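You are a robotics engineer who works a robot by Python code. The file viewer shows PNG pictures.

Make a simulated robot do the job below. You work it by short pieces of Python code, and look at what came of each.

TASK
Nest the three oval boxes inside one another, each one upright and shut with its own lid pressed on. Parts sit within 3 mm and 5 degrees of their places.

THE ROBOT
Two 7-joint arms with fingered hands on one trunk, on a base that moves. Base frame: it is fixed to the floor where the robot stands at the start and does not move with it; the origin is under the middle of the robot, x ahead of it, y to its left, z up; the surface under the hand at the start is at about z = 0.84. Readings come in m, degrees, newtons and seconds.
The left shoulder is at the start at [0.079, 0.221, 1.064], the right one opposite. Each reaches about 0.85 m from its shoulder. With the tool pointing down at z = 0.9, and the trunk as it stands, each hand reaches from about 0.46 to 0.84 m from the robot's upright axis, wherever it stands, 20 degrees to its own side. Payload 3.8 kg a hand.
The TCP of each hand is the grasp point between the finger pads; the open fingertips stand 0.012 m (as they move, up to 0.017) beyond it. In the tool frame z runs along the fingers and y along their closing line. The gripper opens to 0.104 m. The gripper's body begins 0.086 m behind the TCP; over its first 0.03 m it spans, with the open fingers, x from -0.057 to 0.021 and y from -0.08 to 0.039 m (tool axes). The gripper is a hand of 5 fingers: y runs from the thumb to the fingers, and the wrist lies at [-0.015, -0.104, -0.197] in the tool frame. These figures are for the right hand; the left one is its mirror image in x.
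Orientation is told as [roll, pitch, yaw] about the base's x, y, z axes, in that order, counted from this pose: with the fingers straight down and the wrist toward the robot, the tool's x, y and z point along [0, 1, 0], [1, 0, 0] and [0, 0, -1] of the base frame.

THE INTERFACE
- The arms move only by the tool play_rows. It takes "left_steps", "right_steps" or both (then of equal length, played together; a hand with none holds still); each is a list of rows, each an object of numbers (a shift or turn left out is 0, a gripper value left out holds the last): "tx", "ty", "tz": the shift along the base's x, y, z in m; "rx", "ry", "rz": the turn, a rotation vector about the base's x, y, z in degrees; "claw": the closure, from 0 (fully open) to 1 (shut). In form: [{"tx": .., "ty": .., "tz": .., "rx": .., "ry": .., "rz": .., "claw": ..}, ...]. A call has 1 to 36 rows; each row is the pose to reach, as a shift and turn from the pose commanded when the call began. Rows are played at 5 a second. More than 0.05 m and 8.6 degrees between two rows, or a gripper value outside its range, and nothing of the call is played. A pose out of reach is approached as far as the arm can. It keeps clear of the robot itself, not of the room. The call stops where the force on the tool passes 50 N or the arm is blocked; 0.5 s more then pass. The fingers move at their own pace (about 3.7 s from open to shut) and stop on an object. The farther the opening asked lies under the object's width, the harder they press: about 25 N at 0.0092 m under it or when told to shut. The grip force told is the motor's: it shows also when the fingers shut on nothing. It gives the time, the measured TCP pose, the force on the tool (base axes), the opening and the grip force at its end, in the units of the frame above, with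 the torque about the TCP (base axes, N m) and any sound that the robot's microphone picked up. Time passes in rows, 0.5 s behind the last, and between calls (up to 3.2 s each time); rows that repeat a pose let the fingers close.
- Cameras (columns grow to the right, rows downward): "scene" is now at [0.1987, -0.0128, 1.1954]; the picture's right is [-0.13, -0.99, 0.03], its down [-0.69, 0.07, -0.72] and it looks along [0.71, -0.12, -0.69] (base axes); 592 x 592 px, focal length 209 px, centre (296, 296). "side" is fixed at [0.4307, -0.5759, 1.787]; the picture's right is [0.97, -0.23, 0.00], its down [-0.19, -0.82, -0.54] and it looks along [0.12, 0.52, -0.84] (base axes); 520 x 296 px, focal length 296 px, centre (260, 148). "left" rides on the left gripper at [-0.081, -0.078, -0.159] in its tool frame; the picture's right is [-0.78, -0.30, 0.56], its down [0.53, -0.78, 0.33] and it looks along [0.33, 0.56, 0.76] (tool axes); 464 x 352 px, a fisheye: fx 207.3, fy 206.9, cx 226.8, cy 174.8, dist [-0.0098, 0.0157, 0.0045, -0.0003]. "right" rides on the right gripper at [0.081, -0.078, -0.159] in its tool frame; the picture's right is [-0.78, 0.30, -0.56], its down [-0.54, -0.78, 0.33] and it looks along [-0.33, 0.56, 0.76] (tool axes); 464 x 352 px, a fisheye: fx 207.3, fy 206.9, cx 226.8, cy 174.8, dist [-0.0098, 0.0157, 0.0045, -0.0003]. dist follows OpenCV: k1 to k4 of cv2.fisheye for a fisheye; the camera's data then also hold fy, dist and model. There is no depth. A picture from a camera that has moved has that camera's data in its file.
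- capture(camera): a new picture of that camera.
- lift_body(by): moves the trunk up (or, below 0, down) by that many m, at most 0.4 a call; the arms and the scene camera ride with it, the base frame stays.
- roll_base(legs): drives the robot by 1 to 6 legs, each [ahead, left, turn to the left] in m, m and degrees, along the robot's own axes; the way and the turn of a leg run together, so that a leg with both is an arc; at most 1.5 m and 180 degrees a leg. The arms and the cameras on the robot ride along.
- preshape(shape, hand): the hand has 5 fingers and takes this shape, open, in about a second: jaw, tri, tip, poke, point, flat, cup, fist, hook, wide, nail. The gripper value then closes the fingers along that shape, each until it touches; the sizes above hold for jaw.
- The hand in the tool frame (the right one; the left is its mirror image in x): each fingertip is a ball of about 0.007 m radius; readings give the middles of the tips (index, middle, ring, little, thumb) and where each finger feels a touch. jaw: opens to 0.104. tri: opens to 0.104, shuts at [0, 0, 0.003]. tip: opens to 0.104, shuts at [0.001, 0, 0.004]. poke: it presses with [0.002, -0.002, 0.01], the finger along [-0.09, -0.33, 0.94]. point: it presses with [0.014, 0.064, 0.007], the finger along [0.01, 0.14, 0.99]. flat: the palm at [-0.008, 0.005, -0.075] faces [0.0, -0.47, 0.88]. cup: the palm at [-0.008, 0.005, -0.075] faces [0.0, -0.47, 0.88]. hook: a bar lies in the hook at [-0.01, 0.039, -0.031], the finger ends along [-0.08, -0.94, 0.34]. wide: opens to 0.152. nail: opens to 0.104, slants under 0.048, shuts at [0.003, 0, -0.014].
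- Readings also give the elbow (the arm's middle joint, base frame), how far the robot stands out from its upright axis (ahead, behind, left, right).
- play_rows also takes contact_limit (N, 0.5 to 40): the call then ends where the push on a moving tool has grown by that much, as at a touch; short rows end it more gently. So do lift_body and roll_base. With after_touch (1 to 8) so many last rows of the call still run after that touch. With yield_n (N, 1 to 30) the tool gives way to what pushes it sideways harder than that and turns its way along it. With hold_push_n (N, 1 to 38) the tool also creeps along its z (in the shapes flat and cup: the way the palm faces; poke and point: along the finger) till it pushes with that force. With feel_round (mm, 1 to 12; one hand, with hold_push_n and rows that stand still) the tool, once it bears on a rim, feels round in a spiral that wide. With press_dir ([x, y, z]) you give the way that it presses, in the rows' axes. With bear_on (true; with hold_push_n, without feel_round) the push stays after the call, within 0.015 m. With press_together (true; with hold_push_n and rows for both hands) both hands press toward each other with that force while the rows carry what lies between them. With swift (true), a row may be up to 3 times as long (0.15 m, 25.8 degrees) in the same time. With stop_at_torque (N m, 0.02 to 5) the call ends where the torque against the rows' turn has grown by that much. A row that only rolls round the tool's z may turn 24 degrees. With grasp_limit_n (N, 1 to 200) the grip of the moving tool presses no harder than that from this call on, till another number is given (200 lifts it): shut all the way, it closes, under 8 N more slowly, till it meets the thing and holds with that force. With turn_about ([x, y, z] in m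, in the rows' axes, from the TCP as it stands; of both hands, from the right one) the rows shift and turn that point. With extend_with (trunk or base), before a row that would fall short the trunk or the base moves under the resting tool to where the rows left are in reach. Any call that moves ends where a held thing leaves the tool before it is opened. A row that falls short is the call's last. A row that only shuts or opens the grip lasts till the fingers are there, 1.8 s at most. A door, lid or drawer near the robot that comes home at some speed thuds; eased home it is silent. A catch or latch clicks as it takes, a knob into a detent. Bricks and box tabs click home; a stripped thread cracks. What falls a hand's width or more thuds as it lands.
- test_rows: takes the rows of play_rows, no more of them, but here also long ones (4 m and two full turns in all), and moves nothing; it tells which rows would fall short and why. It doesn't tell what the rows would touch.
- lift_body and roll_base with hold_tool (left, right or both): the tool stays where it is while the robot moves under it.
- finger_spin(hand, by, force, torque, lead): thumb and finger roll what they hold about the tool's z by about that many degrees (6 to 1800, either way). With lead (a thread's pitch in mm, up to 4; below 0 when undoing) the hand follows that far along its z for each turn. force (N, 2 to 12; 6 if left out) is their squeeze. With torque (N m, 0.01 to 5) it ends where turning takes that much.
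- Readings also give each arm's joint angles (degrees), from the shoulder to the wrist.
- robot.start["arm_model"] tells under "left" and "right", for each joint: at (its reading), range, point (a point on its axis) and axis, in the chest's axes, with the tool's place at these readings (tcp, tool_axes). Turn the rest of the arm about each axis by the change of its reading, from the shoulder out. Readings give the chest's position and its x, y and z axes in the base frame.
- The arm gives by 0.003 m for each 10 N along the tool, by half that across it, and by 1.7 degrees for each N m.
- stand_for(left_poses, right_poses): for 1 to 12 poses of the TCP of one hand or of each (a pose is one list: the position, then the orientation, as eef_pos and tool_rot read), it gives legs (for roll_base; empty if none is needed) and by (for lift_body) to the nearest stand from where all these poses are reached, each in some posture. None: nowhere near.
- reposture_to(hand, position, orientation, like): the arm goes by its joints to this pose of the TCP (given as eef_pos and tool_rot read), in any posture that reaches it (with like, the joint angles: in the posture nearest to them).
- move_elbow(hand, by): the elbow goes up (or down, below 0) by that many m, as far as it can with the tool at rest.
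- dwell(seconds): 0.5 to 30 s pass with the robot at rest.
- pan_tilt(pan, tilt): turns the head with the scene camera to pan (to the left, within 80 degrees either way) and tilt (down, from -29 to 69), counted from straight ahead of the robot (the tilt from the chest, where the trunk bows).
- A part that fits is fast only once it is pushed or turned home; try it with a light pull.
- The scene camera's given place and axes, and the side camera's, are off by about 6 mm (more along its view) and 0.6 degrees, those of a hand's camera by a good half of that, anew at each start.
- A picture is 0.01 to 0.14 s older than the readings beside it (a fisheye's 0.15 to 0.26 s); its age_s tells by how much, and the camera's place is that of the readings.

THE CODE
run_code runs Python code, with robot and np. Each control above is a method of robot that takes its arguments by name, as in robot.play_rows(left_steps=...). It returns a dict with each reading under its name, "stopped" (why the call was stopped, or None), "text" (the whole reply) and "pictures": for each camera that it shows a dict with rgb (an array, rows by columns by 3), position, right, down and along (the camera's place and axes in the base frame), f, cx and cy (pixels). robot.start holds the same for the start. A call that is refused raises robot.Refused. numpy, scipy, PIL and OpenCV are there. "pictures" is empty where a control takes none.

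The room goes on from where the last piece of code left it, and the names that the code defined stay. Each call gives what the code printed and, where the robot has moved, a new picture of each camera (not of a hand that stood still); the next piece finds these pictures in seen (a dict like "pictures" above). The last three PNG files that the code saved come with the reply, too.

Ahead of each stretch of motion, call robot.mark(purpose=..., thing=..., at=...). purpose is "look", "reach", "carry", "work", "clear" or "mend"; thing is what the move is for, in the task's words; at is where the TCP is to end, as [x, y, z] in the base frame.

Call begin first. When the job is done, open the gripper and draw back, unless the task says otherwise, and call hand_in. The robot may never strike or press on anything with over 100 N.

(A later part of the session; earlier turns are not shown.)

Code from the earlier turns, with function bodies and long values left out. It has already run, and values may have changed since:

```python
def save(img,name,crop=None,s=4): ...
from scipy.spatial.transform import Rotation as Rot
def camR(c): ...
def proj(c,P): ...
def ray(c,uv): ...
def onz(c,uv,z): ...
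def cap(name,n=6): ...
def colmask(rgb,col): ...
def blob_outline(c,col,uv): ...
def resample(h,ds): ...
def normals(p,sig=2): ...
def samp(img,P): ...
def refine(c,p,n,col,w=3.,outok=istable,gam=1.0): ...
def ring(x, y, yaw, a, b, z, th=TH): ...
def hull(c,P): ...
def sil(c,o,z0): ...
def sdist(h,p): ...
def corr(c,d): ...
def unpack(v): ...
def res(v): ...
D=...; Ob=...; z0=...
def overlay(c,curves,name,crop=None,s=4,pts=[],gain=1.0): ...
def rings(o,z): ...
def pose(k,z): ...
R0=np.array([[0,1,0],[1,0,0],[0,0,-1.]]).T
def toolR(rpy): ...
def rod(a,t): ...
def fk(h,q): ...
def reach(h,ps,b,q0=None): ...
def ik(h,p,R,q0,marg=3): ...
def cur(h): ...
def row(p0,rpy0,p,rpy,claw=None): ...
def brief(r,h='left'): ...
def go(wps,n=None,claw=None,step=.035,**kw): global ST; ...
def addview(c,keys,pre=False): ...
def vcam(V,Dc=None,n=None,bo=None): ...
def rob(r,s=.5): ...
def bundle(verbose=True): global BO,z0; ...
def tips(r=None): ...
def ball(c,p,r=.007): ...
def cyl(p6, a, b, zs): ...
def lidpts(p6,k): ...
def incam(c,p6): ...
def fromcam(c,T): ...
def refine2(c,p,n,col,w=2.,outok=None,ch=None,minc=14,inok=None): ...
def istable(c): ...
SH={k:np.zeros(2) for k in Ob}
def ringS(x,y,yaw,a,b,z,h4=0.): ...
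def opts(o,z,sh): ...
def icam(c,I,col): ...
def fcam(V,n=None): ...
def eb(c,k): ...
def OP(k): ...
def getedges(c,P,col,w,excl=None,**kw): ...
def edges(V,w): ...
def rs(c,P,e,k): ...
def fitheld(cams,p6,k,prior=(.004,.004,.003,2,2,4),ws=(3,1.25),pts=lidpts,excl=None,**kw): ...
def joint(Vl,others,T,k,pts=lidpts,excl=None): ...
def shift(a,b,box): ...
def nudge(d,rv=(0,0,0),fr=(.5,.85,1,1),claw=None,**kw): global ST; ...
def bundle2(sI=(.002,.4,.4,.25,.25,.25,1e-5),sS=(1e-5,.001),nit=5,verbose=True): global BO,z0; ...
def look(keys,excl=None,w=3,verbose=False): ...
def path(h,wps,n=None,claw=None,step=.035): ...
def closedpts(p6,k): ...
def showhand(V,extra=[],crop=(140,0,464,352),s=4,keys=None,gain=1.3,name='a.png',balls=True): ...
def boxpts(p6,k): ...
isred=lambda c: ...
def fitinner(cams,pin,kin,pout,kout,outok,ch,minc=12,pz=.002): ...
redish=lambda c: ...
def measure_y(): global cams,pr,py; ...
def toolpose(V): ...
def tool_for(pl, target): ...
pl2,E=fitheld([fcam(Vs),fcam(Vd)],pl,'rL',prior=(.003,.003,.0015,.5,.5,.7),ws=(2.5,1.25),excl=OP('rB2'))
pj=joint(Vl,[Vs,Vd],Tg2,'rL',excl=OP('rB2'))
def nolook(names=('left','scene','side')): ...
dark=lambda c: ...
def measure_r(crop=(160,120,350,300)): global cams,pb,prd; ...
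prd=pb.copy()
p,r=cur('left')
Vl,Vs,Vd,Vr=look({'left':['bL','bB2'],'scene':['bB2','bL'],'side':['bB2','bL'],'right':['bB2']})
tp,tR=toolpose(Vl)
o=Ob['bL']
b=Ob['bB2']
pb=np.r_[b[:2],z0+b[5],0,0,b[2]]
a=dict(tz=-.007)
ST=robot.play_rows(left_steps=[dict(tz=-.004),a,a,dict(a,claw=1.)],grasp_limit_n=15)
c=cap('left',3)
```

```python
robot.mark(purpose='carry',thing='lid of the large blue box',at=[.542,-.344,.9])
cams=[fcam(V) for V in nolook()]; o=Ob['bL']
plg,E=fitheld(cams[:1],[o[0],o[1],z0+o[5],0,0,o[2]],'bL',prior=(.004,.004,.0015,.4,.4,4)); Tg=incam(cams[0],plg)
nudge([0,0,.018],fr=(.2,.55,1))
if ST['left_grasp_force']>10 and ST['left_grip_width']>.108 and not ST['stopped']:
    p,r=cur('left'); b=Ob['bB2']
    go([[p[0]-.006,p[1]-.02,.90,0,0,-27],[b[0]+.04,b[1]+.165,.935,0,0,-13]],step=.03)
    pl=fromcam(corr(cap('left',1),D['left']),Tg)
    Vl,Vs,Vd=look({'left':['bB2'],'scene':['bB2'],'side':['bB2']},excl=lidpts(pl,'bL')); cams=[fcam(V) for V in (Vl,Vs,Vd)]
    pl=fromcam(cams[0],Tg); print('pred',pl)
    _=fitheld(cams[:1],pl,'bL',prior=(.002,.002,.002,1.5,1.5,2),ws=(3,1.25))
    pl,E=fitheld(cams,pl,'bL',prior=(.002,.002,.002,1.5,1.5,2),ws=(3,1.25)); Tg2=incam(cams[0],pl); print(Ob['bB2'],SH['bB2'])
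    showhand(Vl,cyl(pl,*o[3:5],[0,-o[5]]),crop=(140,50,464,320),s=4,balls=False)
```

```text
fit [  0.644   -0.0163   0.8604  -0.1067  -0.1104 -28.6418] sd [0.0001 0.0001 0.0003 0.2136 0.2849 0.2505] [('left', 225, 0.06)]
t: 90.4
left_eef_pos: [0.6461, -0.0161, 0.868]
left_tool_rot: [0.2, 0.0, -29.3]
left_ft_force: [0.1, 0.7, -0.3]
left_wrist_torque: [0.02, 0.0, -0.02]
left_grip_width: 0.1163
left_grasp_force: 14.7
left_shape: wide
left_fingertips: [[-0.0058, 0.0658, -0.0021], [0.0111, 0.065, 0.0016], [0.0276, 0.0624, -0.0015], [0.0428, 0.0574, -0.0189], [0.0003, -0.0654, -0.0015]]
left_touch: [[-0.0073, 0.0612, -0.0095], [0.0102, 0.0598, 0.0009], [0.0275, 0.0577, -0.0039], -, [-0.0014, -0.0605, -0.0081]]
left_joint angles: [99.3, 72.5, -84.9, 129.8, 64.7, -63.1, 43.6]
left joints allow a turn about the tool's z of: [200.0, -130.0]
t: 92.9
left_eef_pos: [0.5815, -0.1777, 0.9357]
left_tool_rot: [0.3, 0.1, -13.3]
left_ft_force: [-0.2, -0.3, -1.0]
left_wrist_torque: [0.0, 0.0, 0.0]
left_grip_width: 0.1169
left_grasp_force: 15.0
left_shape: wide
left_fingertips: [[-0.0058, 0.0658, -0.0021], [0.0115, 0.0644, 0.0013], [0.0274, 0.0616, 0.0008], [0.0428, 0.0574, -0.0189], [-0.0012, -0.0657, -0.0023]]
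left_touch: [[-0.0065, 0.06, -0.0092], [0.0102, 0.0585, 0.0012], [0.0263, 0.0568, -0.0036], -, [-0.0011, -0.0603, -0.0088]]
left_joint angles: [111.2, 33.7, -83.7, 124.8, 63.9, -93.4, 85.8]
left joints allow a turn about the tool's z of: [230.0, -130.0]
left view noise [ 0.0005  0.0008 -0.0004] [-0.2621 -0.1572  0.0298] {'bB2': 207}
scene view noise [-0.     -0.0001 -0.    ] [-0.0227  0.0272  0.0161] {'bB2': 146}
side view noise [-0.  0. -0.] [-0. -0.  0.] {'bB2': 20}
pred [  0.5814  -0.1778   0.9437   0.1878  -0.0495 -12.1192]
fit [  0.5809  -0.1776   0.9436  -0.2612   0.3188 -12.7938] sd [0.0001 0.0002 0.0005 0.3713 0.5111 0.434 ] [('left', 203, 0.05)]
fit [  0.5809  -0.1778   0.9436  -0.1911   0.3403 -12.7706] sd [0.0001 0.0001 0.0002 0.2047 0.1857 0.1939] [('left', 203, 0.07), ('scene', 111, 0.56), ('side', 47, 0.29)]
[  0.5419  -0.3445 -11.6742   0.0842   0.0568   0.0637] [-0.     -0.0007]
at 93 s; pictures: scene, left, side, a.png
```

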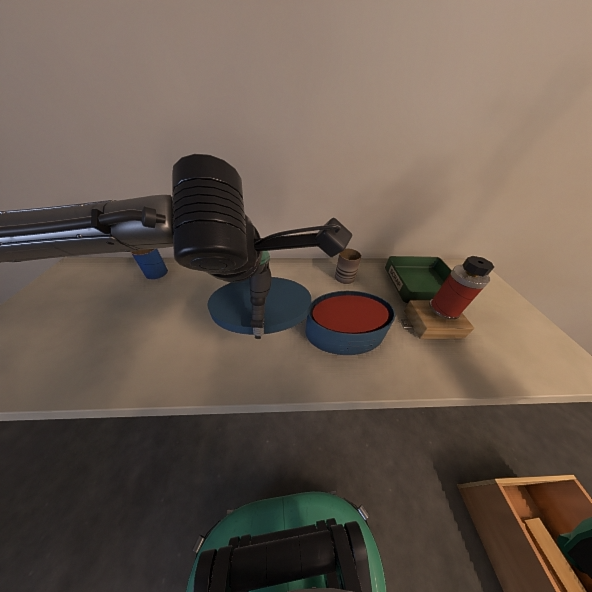

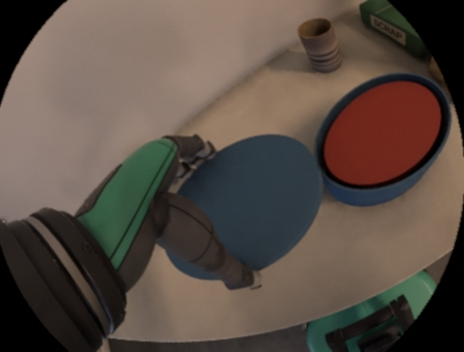

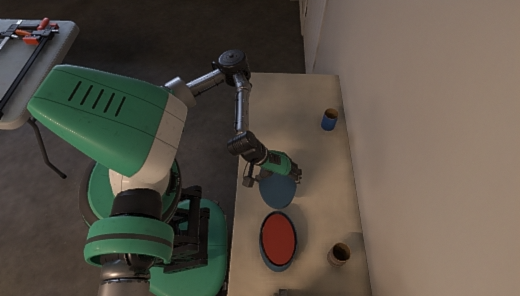

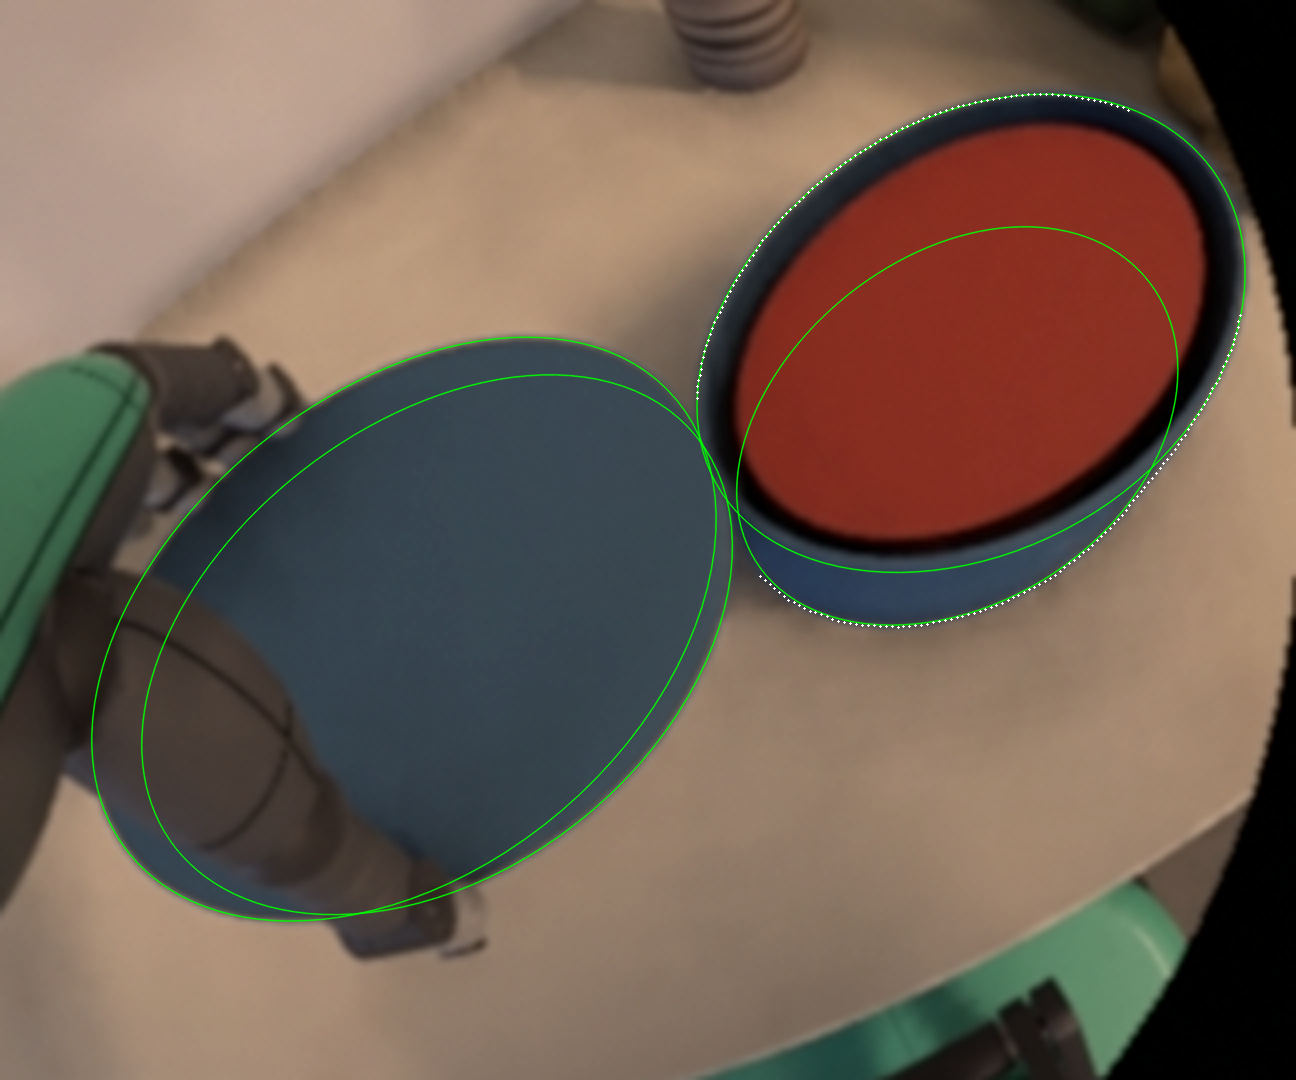

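```python
b=Ob['bB2']; tg=tool_for(pl,[b[0],b[1],.9285,0,0,b[2]]); print(tg)
go([[tg[0]+.005,tg[1]+.022,tg[2]+.009,*tg[3:]],tg],step=.028)
def align_b():
    global pj,pl2,Tg3
    pl=fromcam(corr(cap('left',1),D['left']),Tg2)
    Vl,Vs,Vd,Vr=look({'left':['bB2'],'scene':['bB2'],'side':['bB2'],'right':['bB2']},excl=lidpts(pl,'bL'))
    pl=fromcam(fcam(Vl),Tg2); print('hand',pl)
    p3,E=fitheld([fcam(Vl)],pl,'bL',prior=(.0005,.0005,.0005,.3,.3,.3),ws=(1.5,1.25),excl=OP('bB2')); Tg3=incam(fcam(Vl),p3)
    pl2,E=fitheld([fcam(Vs),fcam(Vd),fcam(Vr)],pl,'bL',prior=(.003,.003,.0015,.5,.5,.7),ws=(2.5,1.25),excl=OP('bB2'))
    pj=joint(Vl,[Vs,Vd,Vr],Tg3,'bL',excl=OP('bB2')); print('box',Ob['bB2'])
    showhand(Vl,cyl(pj,*Ob['bL'][3:5],[0,-.02]),crop=(150,115,350,300),s=4,balls=False)
    overlay(fcam(Vs),cyl(pj,*Ob['bL'][3:5],[0,-.02]),'b.png',(295,265,415,365),7,gain=1.3)
align_b()
```

```text
[  0.5425  -0.3445   0.9206   0.4942  -0.2385 -12.2043]
t: 95.4
left_eef_pos: [0.5429, -0.3453, 0.9194]
left_tool_rot: [0.4, -0.1, -12.2]
left_ft_force: [-0.4, -0.6, 0.6]
left_wrist_torque: [0.0, 0.01, 0.01]
left_grip_width: 0.114
left_grasp_force: 15.0
left_shape: wide
left_fingertips: [[-0.0075, 0.0651, -0.0008], [0.0112, 0.0631, 0.0022], [0.0282, 0.0617, 0.0007], [0.0428, 0.0574, -0.0189], [0.0009, -0.0666, -0.0026]]
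left_touch: [[-0.0068, 0.0585, -0.0074], [0.0113, 0.0585, 0.0014], [0.0251, 0.0558, -0.0025], -, [-0.0009, -0.0604, -0.0078]]
left_joint angles: [111.3, -1.2, -87.2, 97.9, 60.7, -96.0, 94.5]
left joints allow a turn about the tool's z of: [170.0, -60.0]
left view noise [-0.0008 -0.     -0.0003] [-0.1394  0.1543  0.0338] {'bB2': 75}
scene view noise [-0. -0. -0.] [-0.0095  0.0097 -0.0086] {'bB2': 81}
side view noise [-0. -0. -0.] [-0.     -0.0001  0.    ] {'bB2': 17}
right view noise [-0.0001 -0.0001 -0.0001] [-0.0781  0.0171 -0.0856] {'bB2': 52}
hand [  0.5424  -0.3468   0.9273  -0.2345   0.2331 -11.8881]
fit [  0.5416  -0.3463   0.927    0.7819   0.5846 -12.2233] sd [0.0001 0.0001 0.0002 0.1821 0.2174 0.2021] [('left', 159, 0.11)]
fit [  0.5412  -0.347    0.9271  -0.0002   0.2182 -11.9572] sd [0.0003 0.0003 0.0008 0.4427 0.4708 0.4597] [('scene', 32, 0.15), ('side', 13, 0.21), ('right', 25, 0.15)]
joint [  0.5416  -0.3464   0.9265   0.7884   0.5742 -12.1444] n [0.001  0.0005 0.0002] [-0.1776  0.1181 -0.0261] [('scene', 35, 0.26), ('side', 12, 0.29), ('right', 23, 0.07)] {'bB2': 0.1}
box [  0.5422  -0.3444 -11.6011   0.0843   0.0567   0.0637]
at 95 s; pictures: scene, left, side, a.png, b.png
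```

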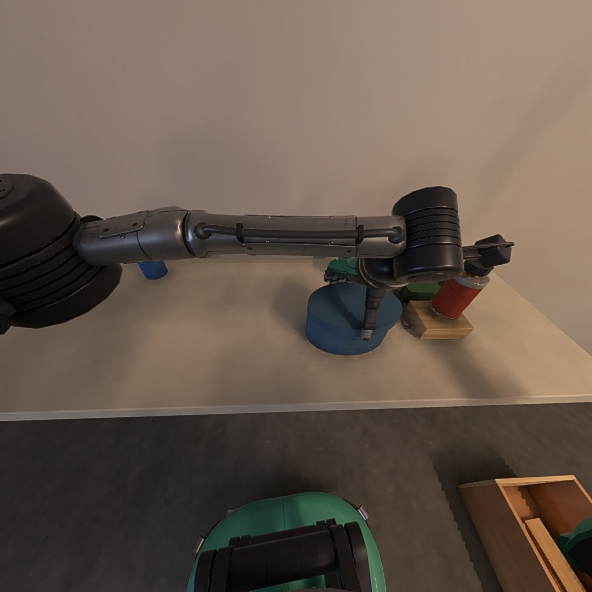

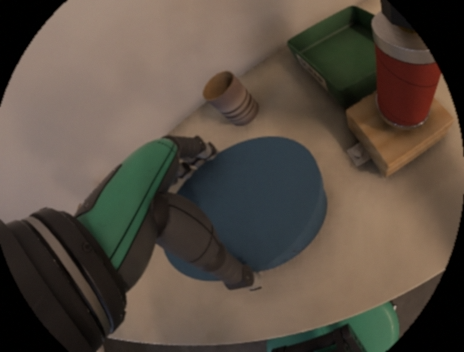

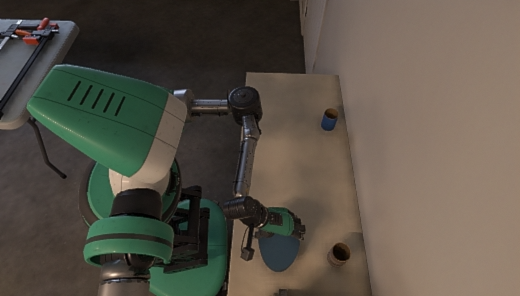

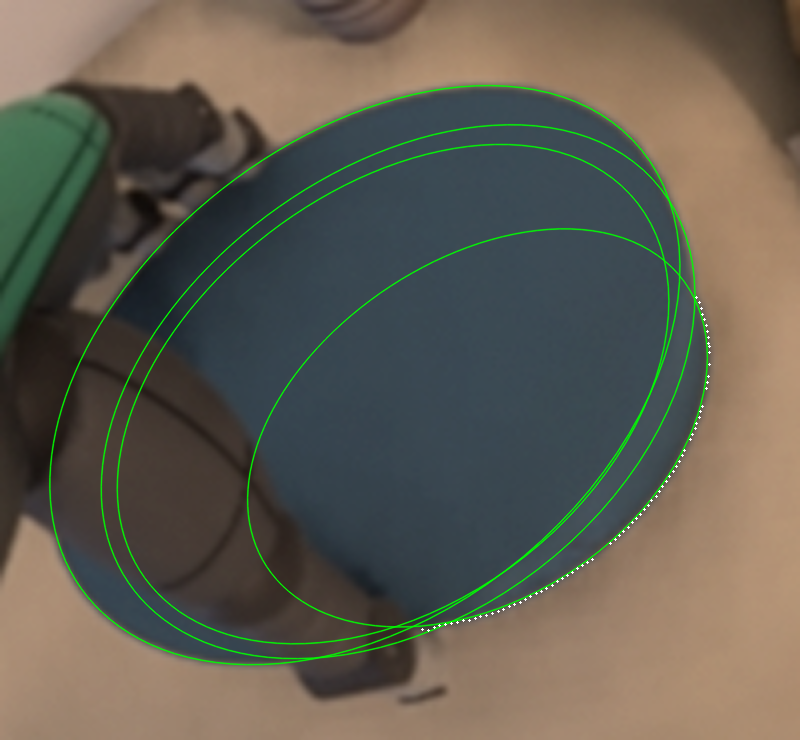

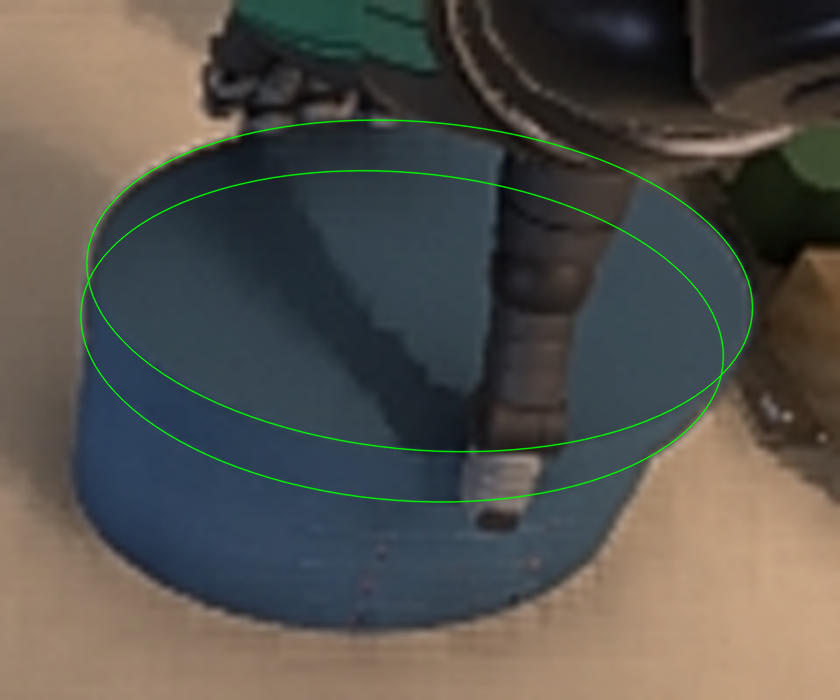

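```python
robot.mark(purpose='work',thing='lid of the large blue box',at=[.543,-.343,.9])
nudge([.0008,.0022,0],[-.75,-.35,.5],fr=(.7,1,1))
Tg2=Tg3; align_b()
d=Ob['bB2'][:2]-(.6*pj[:2]+.4*pl2[:2]); print(d)
if np.linalg.norm(d)<.0015 and abs(pj[3])<1.3 and abs(pj[4])<1.3:
    a=dict(tx=float(d[0]),ty=float(d[1]))
    rows=[dict(a,tz=-.0003)]+[dict(a,tz=-.0015*i) for i in range(1,17)]
    ST=robot.play_rows(left_steps=rows,contact_limit=6); brief(ST)
```

```text
t: 96.2
left_eef_pos: [0.543, -0.3438, 0.9183]
left_tool_rot: [-0.1, -0.7, -11.7]
left_ft_force: [0.0, -0.3, -0.3]
left_wrist_torque: [-0.03, -0.02, -0.01]
left_grip_width: 0.1139
left_grasp_force: 15.0
left_shape: wide
left_fingertips: [[-0.0075, 0.0651, -0.0008], [0.011, 0.0641, 0.0022], [0.0282, 0.0617, 0.0007], [0.0428, 0.0574, -0.0189], [0.0009, -0.0666, -0.0026]]
left_touch: [[-0.0067, 0.0579, -0.0079], [0.0098, 0.0586, 0.0013], [0.0262, 0.0556, -0.0017], -, [-0.0012, -0.0609, -0.0078]]
left_joint angles: [111.1, -0.5, -87.2, 99.0, 60.2, -96.1, 95.6]
left joints allow a turn about the tool's z of: [170.0, -60.0]
left view noise [-0.0006 -0.0005 -0.0002] [-0.0221  0.2069 -0.0153] {'bB2': 74}
scene view noise [-0. -0. -0.] [-0.0085  0.008  -0.0076] {'bB2': 77}
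side view noise [0. 0. 0.] [ 0.  0. -0.] {'bB2': 20}
right view noise [-0.0001 -0.0001 -0.    ] [-0.0521  0.007  -0.0621] {'bB2': 51}
hand [  0.5415  -0.3436   0.9259   0.0976   0.1209 -11.7728]
fit [  0.5415  -0.3437   0.9259   0.336    0.1574 -11.7467] sd [0.0001 0.0001 0.0002 0.1782 0.2147 0.2071] [('left', 158, 0.07)]
fit [  0.5414  -0.3441   0.9264   0.2099   0.0418 -11.5493] sd [0.0003 0.0003 0.0007 0.4479 0.4726 0.4708] [('scene', 34, 0.09), ('side', 8, 0.26), ('right', 21, 0.1)]
joint [  0.5415  -0.3438   0.9261   0.3619   0.1654 -11.7194] n [ 0.0008 -0.0002 -0.0005] [-0.0509  0.1818 -0.0189] [('scene', 37, 0.18), ('side', 7, 0.34), ('right', 21, 0.08)] {'bB2': 0.07}
box [  0.5423  -0.3441 -11.6045   0.0842   0.0567   0.0637]
[ 0.0009 -0.0001]
t: 99.8
left_eef_pos: [0.5431, -0.3432, 0.9034]
left_tool_rot: [-0.3, -0.3, -11.8]
left_ft_force: [0.9, -0.9, 1.3]
left_wrist_torque: [0.02, 0.18, -0.03]
left_grip_width: 0.1134
left_grasp_force: 15.4
left_shape: wide
left_fingertips: [[-0.0075, 0.0651, -0.0008], [0.01, 0.0628, 0.0016], [0.0265, 0.0613, 0.0002], [0.0428, 0.0574, -0.0189], [-0.0009, -0.067, -0.0023]]
left_touch: [[-0.0066, 0.0587, -0.0084], [0.0102, 0.0589, 0.0018], [0.026, 0.0561, -0.0019], -, [-0.0011, -0.0613, -0.0088]]
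left_joint angles: [110.7, -0.4, -89.1, 99.1, 59.7, -94.5, 96.5]
left joints allow a turn about the tool's z of: [170.0, -60.0]
stopped in row 16 (left hand): the force on the tool changed by as much as was asked; the commanded pose now lies on the row's line, as far along as the tool got
STOPPED stopped in row 16 (left hand): the force on the tool changed by as much as was asked; the commanded pose now lies on the row's line, as far along as the tool got
at 100 s; pictures: scene, left, side, a.png, b.png
```

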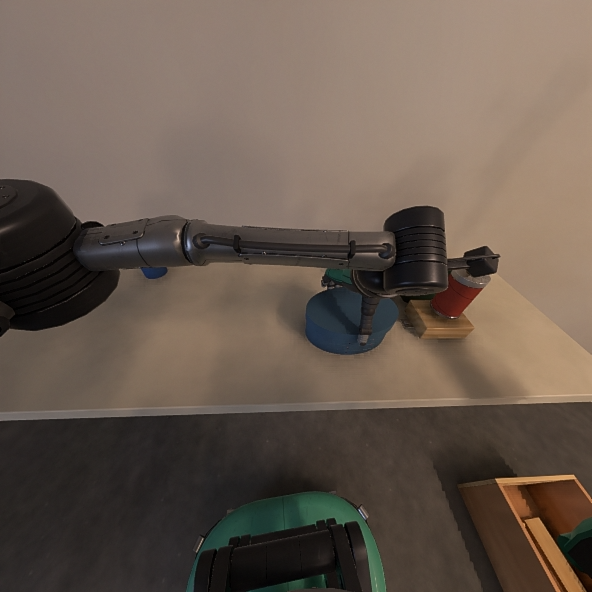

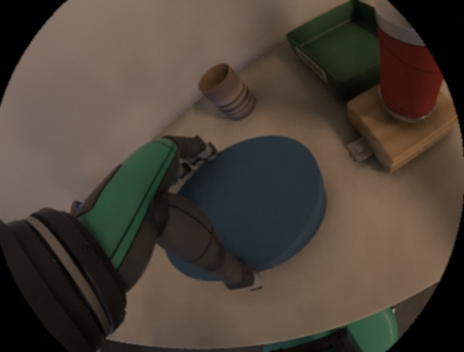

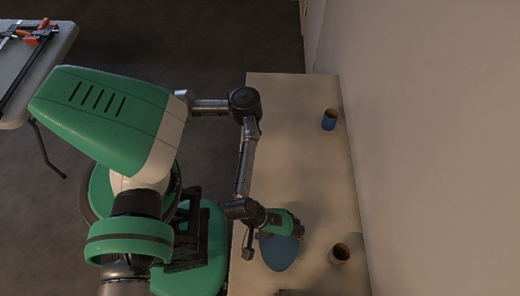

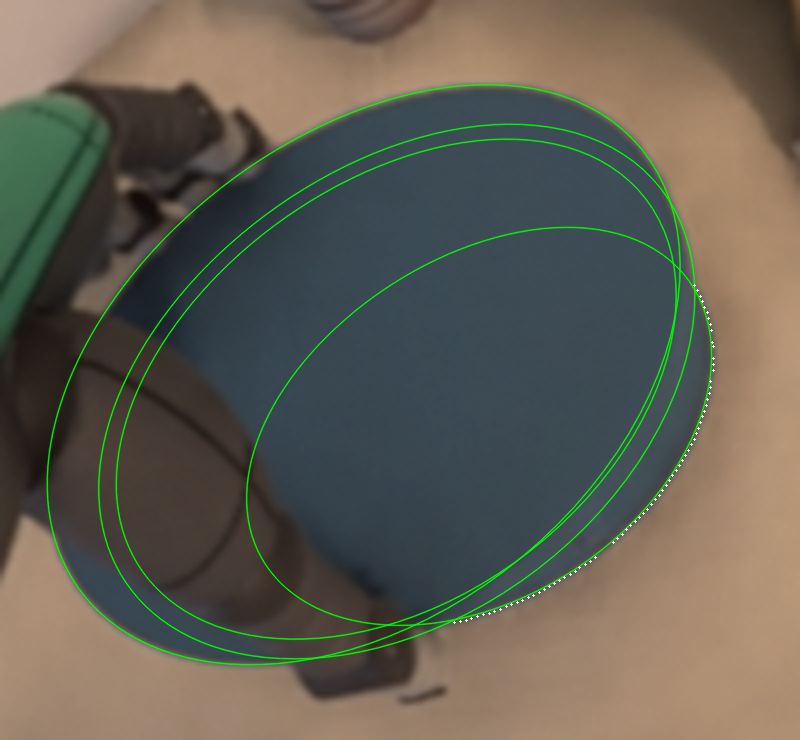

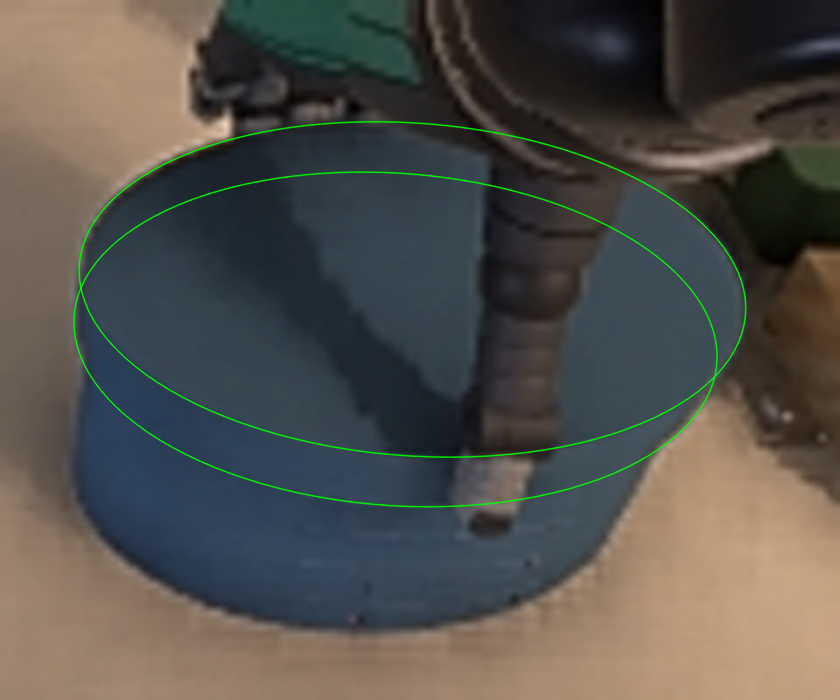

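```python
ST=robot.play_rows(left_steps=[dict(tz=0.)]*7,hold_push_n=18); brief(ST)
c=cap('scene',3); cpress=c; save(c['rgb'],'b.png',(295,265,415,365),7)
```

```text
t: 101.4
left_eef_pos: [0.5437, -0.3428, 0.9005]
left_tool_rot: [-0.5, -0.4, -11.7]
left_ft_force: [-0.1, 2.1, 17.2]
left_mean force: [0.31, 0.95, 13.56]
left_wrist_torque: [0.13, 0.41, -0.01]
left_grip_width: 0.1147
left_grasp_force: 15.1
left_shape: wide
left_fingertips: [[-0.0057, 0.0648, -0.0013], [0.0092, 0.0639, 0.0014], [0.0265, 0.0613, 0.0002], [0.0428, 0.0574, -0.0189], [0.0001, -0.0671, -0.0023]]
left_touch: [[-0.0059, 0.0602, -0.0087], [0.0102, 0.0592, 0.0024], [0.0259, 0.0563, -0.0016], -, [-0.0016, -0.0605, -0.0099]]
left_joint angles: [110.2, -0.3, -89.3, 99.1, 59.1, -94.2, 96.6]
left joints allow a turn about the tool's z of: [170.0, -60.0]
heard: snap
at 101 s; pictures: scene, side, b.png
```

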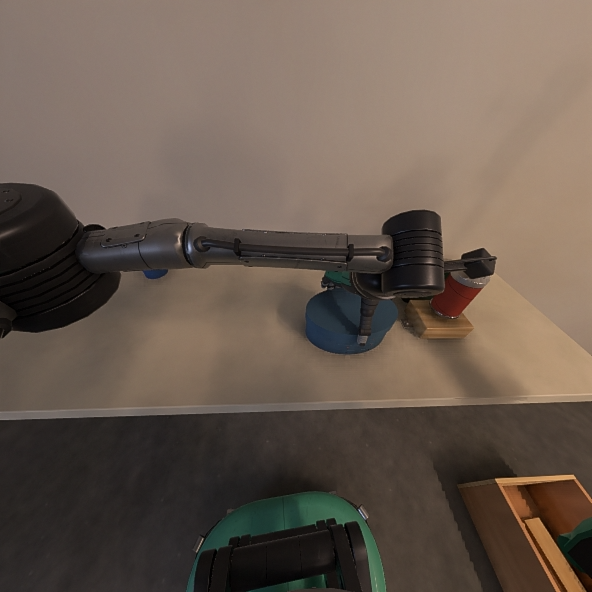

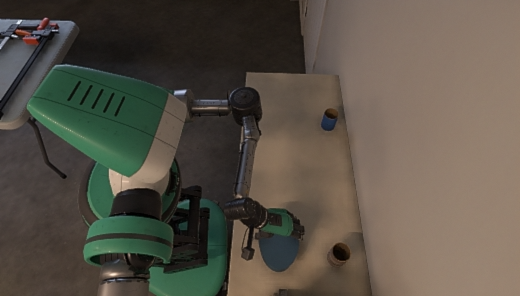

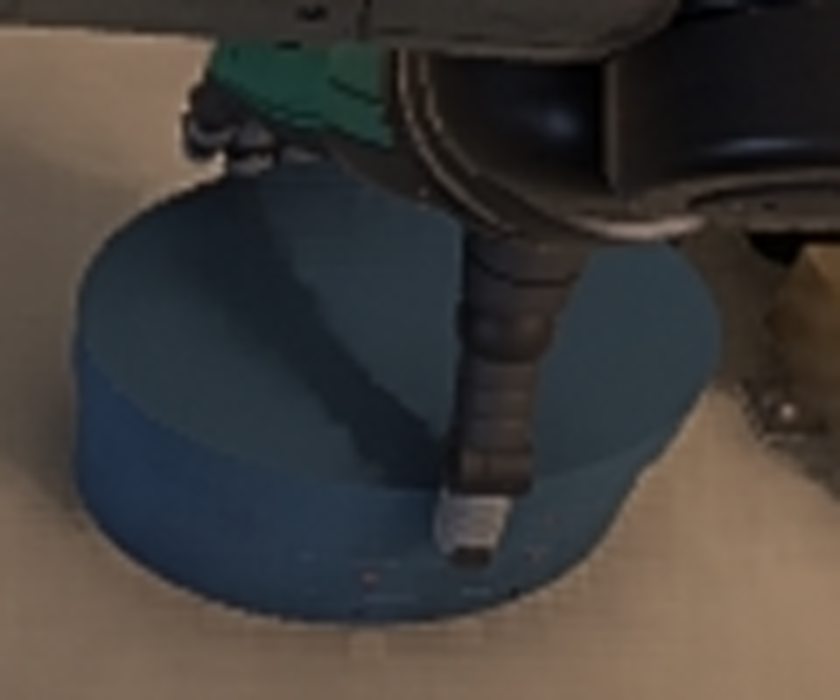

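```python
nudge([0,0,.017],fr=(.25,.5,.7,.87,1,1,1))
cams=[fcam(V) for V in nolook()]
print('box foot shift px',shift(cpress['rgb'],cams[1]['rgb'],(318,346,352,362)))
pl,E=fitheld(cams[1:],[.5425,-.344,.912,0,0,-11.7],'bL',prior=(.003,.003,.004,1,1,2),ws=(3,1.25),pts=closedpts)
save(cams[1]['rgb'],'b.png',(295,265,415,365),7)
```

```text
t: 102.9
left_eef_pos: [0.5435, -0.3436, 0.9077]
left_tool_rot: [-0.3, -0.8, -11.6]
left_ft_force: [0.0, 0.6, -2.4]
left_mean force: [-0.17, 0.33, -2.9]
left_wrist_torque: [-0.02, 0.0, 0.0]
left_grip_width: 0.1138
left_grasp_force: 15.4
left_shape: wide
left_fingertips: [[-0.0072, 0.0645, -0.0017], [0.0109, 0.0626, 0.0025], [0.0265, 0.0613, 0.0002], [0.0428, 0.0574, -0.0189], [0.0001, -0.0671, -0.0023]]
left_touch: [[-0.0072, 0.0591, -0.0079], [0.0097, 0.0588, 0.0019], [0.026, 0.056, -0.002], -, [-0.0008, -0.0612, -0.0081]]
left_joint angles: [110.8, -0.3, -88.4, 99.4, 59.4, -95.1, 96.4]
left joints allow a turn about the tool's z of: [170.0, -60.0]
box foot shift px (array([ 0.2441, -1.4079], dtype=float32), 0.98485586025832)
fit [  0.5428  -0.3445   0.9145   0.9615  -0.2732 -10.1922] sd [0.0003 0.0003 0.0007 0.4017 0.4685 0.4869] [('scene', 118, 0.14), ('side', 54, 0.1)]
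at 103 s; pictures: scene, left, side, b.png
```

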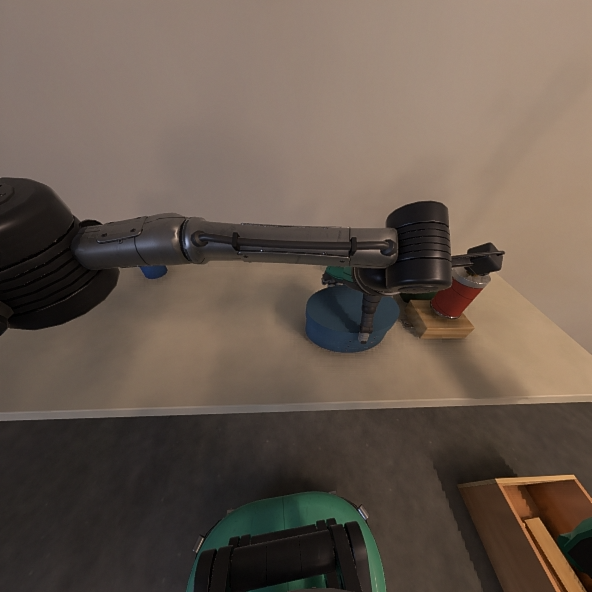

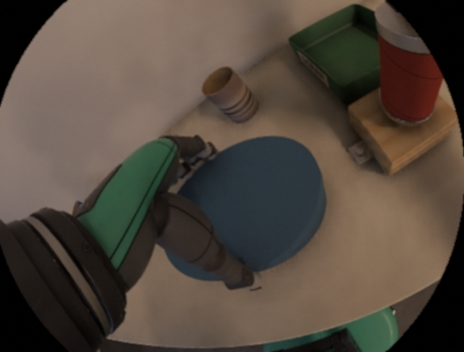

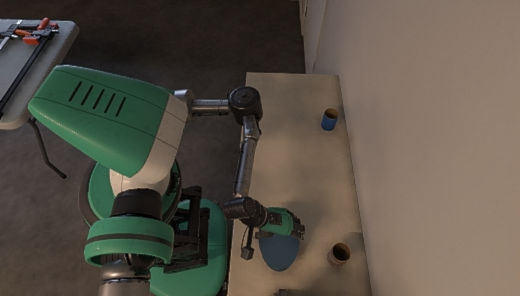

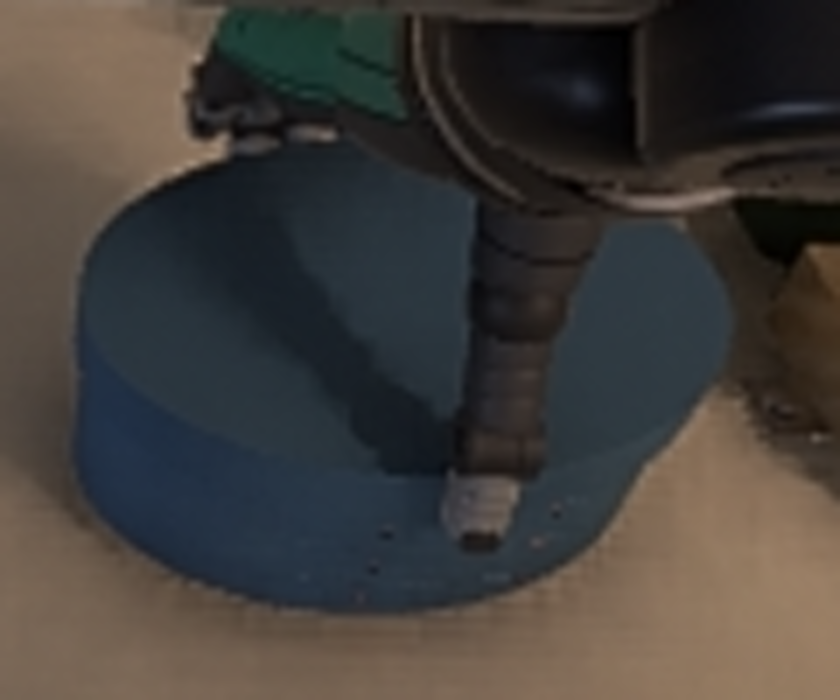

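```python
robot.mark(purpose='carry',thing='nested oval boxes',at=[.5435,-.3436,.901])
nudge([0,0,-.0088],fr=(.2,.4,.58,.74,.88,1),contact_limit=6)
if ST['left_ft_force'][2]>-1.0:
    robot.mark(purpose='clear',thing='nested oval boxes',at=[.6,-.15,1.02])
    ST=robot.play_rows(left_steps=[dict(claw=0.04)]); brief(ST)
    if ST['left_grip_width']>.135:
        p,r=cur('left')
        go([[p[0]+.002,p[1]+.005,.94,0,0,r[2]],[.6,-.15,1.02,0,0,-12]])
        cams=[fcam(V) for V in nolook(('left','scene','side','right'))]
        pl,E=fitheld(cams[1:],[.5425,-.344,.908,0,0,-11.7],'bL',prior=(.003,.003,.004,1,1,2),ws=(3,1.25),pts=closedpts)
        _=fitheld(cams[:1],pl,'bL',prior=(.003,.003,.004,1,1,2),ws=(3,1.25),pts=closedpts)
        overlay(cams[1],cyl(pl,*Ob['bL'][3:5],[0]),'b.png',(295,265,415,365),7,gain=1.3)
```

```text
t: 104.3
left_eef_pos: [0.5448, -0.3436, 0.9021]
left_tool_rot: [-0.3, -0.7, -11.7]
left_ft_force: [1.7, -0.6, 2.1]
left_wrist_torque: [0.05, 0.17, -0.02]
left_grip_width: 0.1138
left_grasp_force: 15.1
left_shape: wide
left_fingertips: [[-0.0072, 0.0645, -0.0017], [0.0111, 0.0638, 0.0021], [0.0265, 0.0613, 0.0002], [0.0428, 0.0574, -0.0189], [0.0001, -0.0671, -0.0023]]
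left_touch: [[-0.0073, 0.0596, -0.0085], [0.0098, 0.0586, 0.0016], [0.0261, 0.0565, -0.0018], -, [-0.0006, -0.0605, -0.0087]]
left_joint angles: [110.2, -0.3, -89.0, 99.4, 58.8, -94.7, 96.7]
left joints allow a turn about the tool's z of: [170.0, -60.0]
t: 105.9
left_eef_pos: [0.5439, -0.3435, 0.9011]
left_tool_rot: [-0.3, -0.7, -11.7]
left_ft_force: [-0.2, 0.2, -0.1]
left_mean force: [0.76, 0.07, 0.57]
left_wrist_torque: [0.03, 0.0, 0.02]
left_grip_width: 0.1466
left_grasp_force: 0.1
left_shape: wide
left_fingertips: [[-0.0063, 0.0795, -0.0114], [0.0108, 0.0797, -0.011], [0.0282, 0.0814, -0.0142], [0.0445, 0.0756, -0.0353], [0.0006, -0.0794, -0.0128]]
left_joint angles: [110.1, -0.4, -89.2, 99.5, 58.6, -94.7, 96.8]
left joints allow a turn about the tool's z of: [170.0, -60.0]
t: 108.6
left_eef_pos: [0.5998, -0.1525, 1.0201]
left_tool_rot: [-0.3, -0.2, -11.9]
left_ft_force: [0.2, -0.1, -1.1]
left_wrist_torque: [0.04, -0.02, 0.01]
left_grip_width: 0.1466
left_grasp_force: 0.1
left_shape: wide
left_fingertips: [[-0.0063, 0.0795, -0.0114], [0.0108, 0.0797, -0.011], [0.0282, 0.0814, -0.0142], [0.0445, 0.0756, -0.0353], [0.0006, -0.0794, -0.0128]]
left_joint angles: [118.9, 37.3, -77.0, 119.9, 74.6, -96.6, 78.4]
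left joints allow a turn about the tool's z of: [210.0, -130.0]
fit [  0.5429  -0.344    0.9088  -0.0937   0.2512 -10.775 ] sd [0.0002 0.0002 0.0003 0.2736 0.3526 0.2665] [('scene', 154, 0.18), ('side', 107, 0.14), ('right', 127, 0.17)]
fit [  0.5429  -0.343    0.9095   0.3906  -0.2594 -11.1419] sd [0.0001 0.0003 0.0002 0.3258 0.2637 0.176 ] [('left', 197, 0.06)]
at 109 s; pictures: scene, left, side, b.png
```

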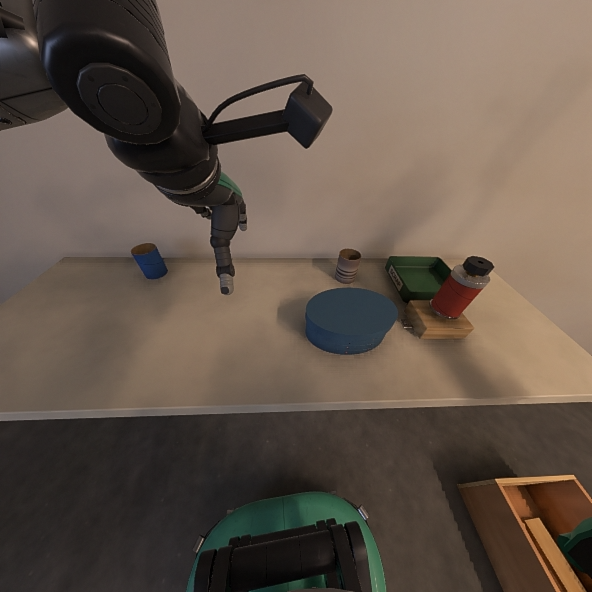

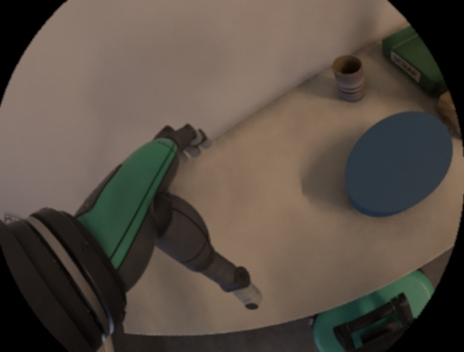

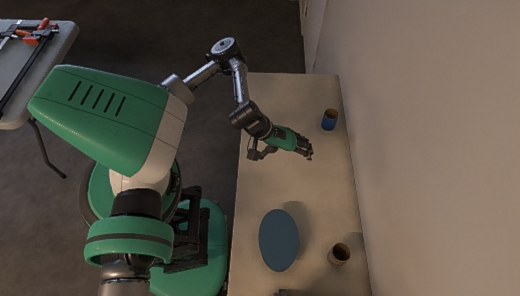

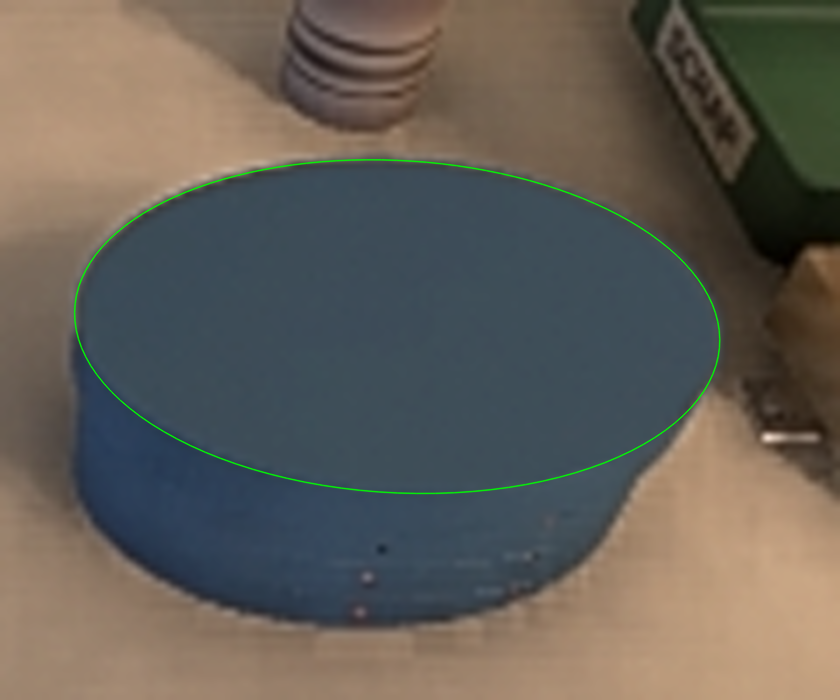

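Request:
hand_in()

```text
Handed in.
```

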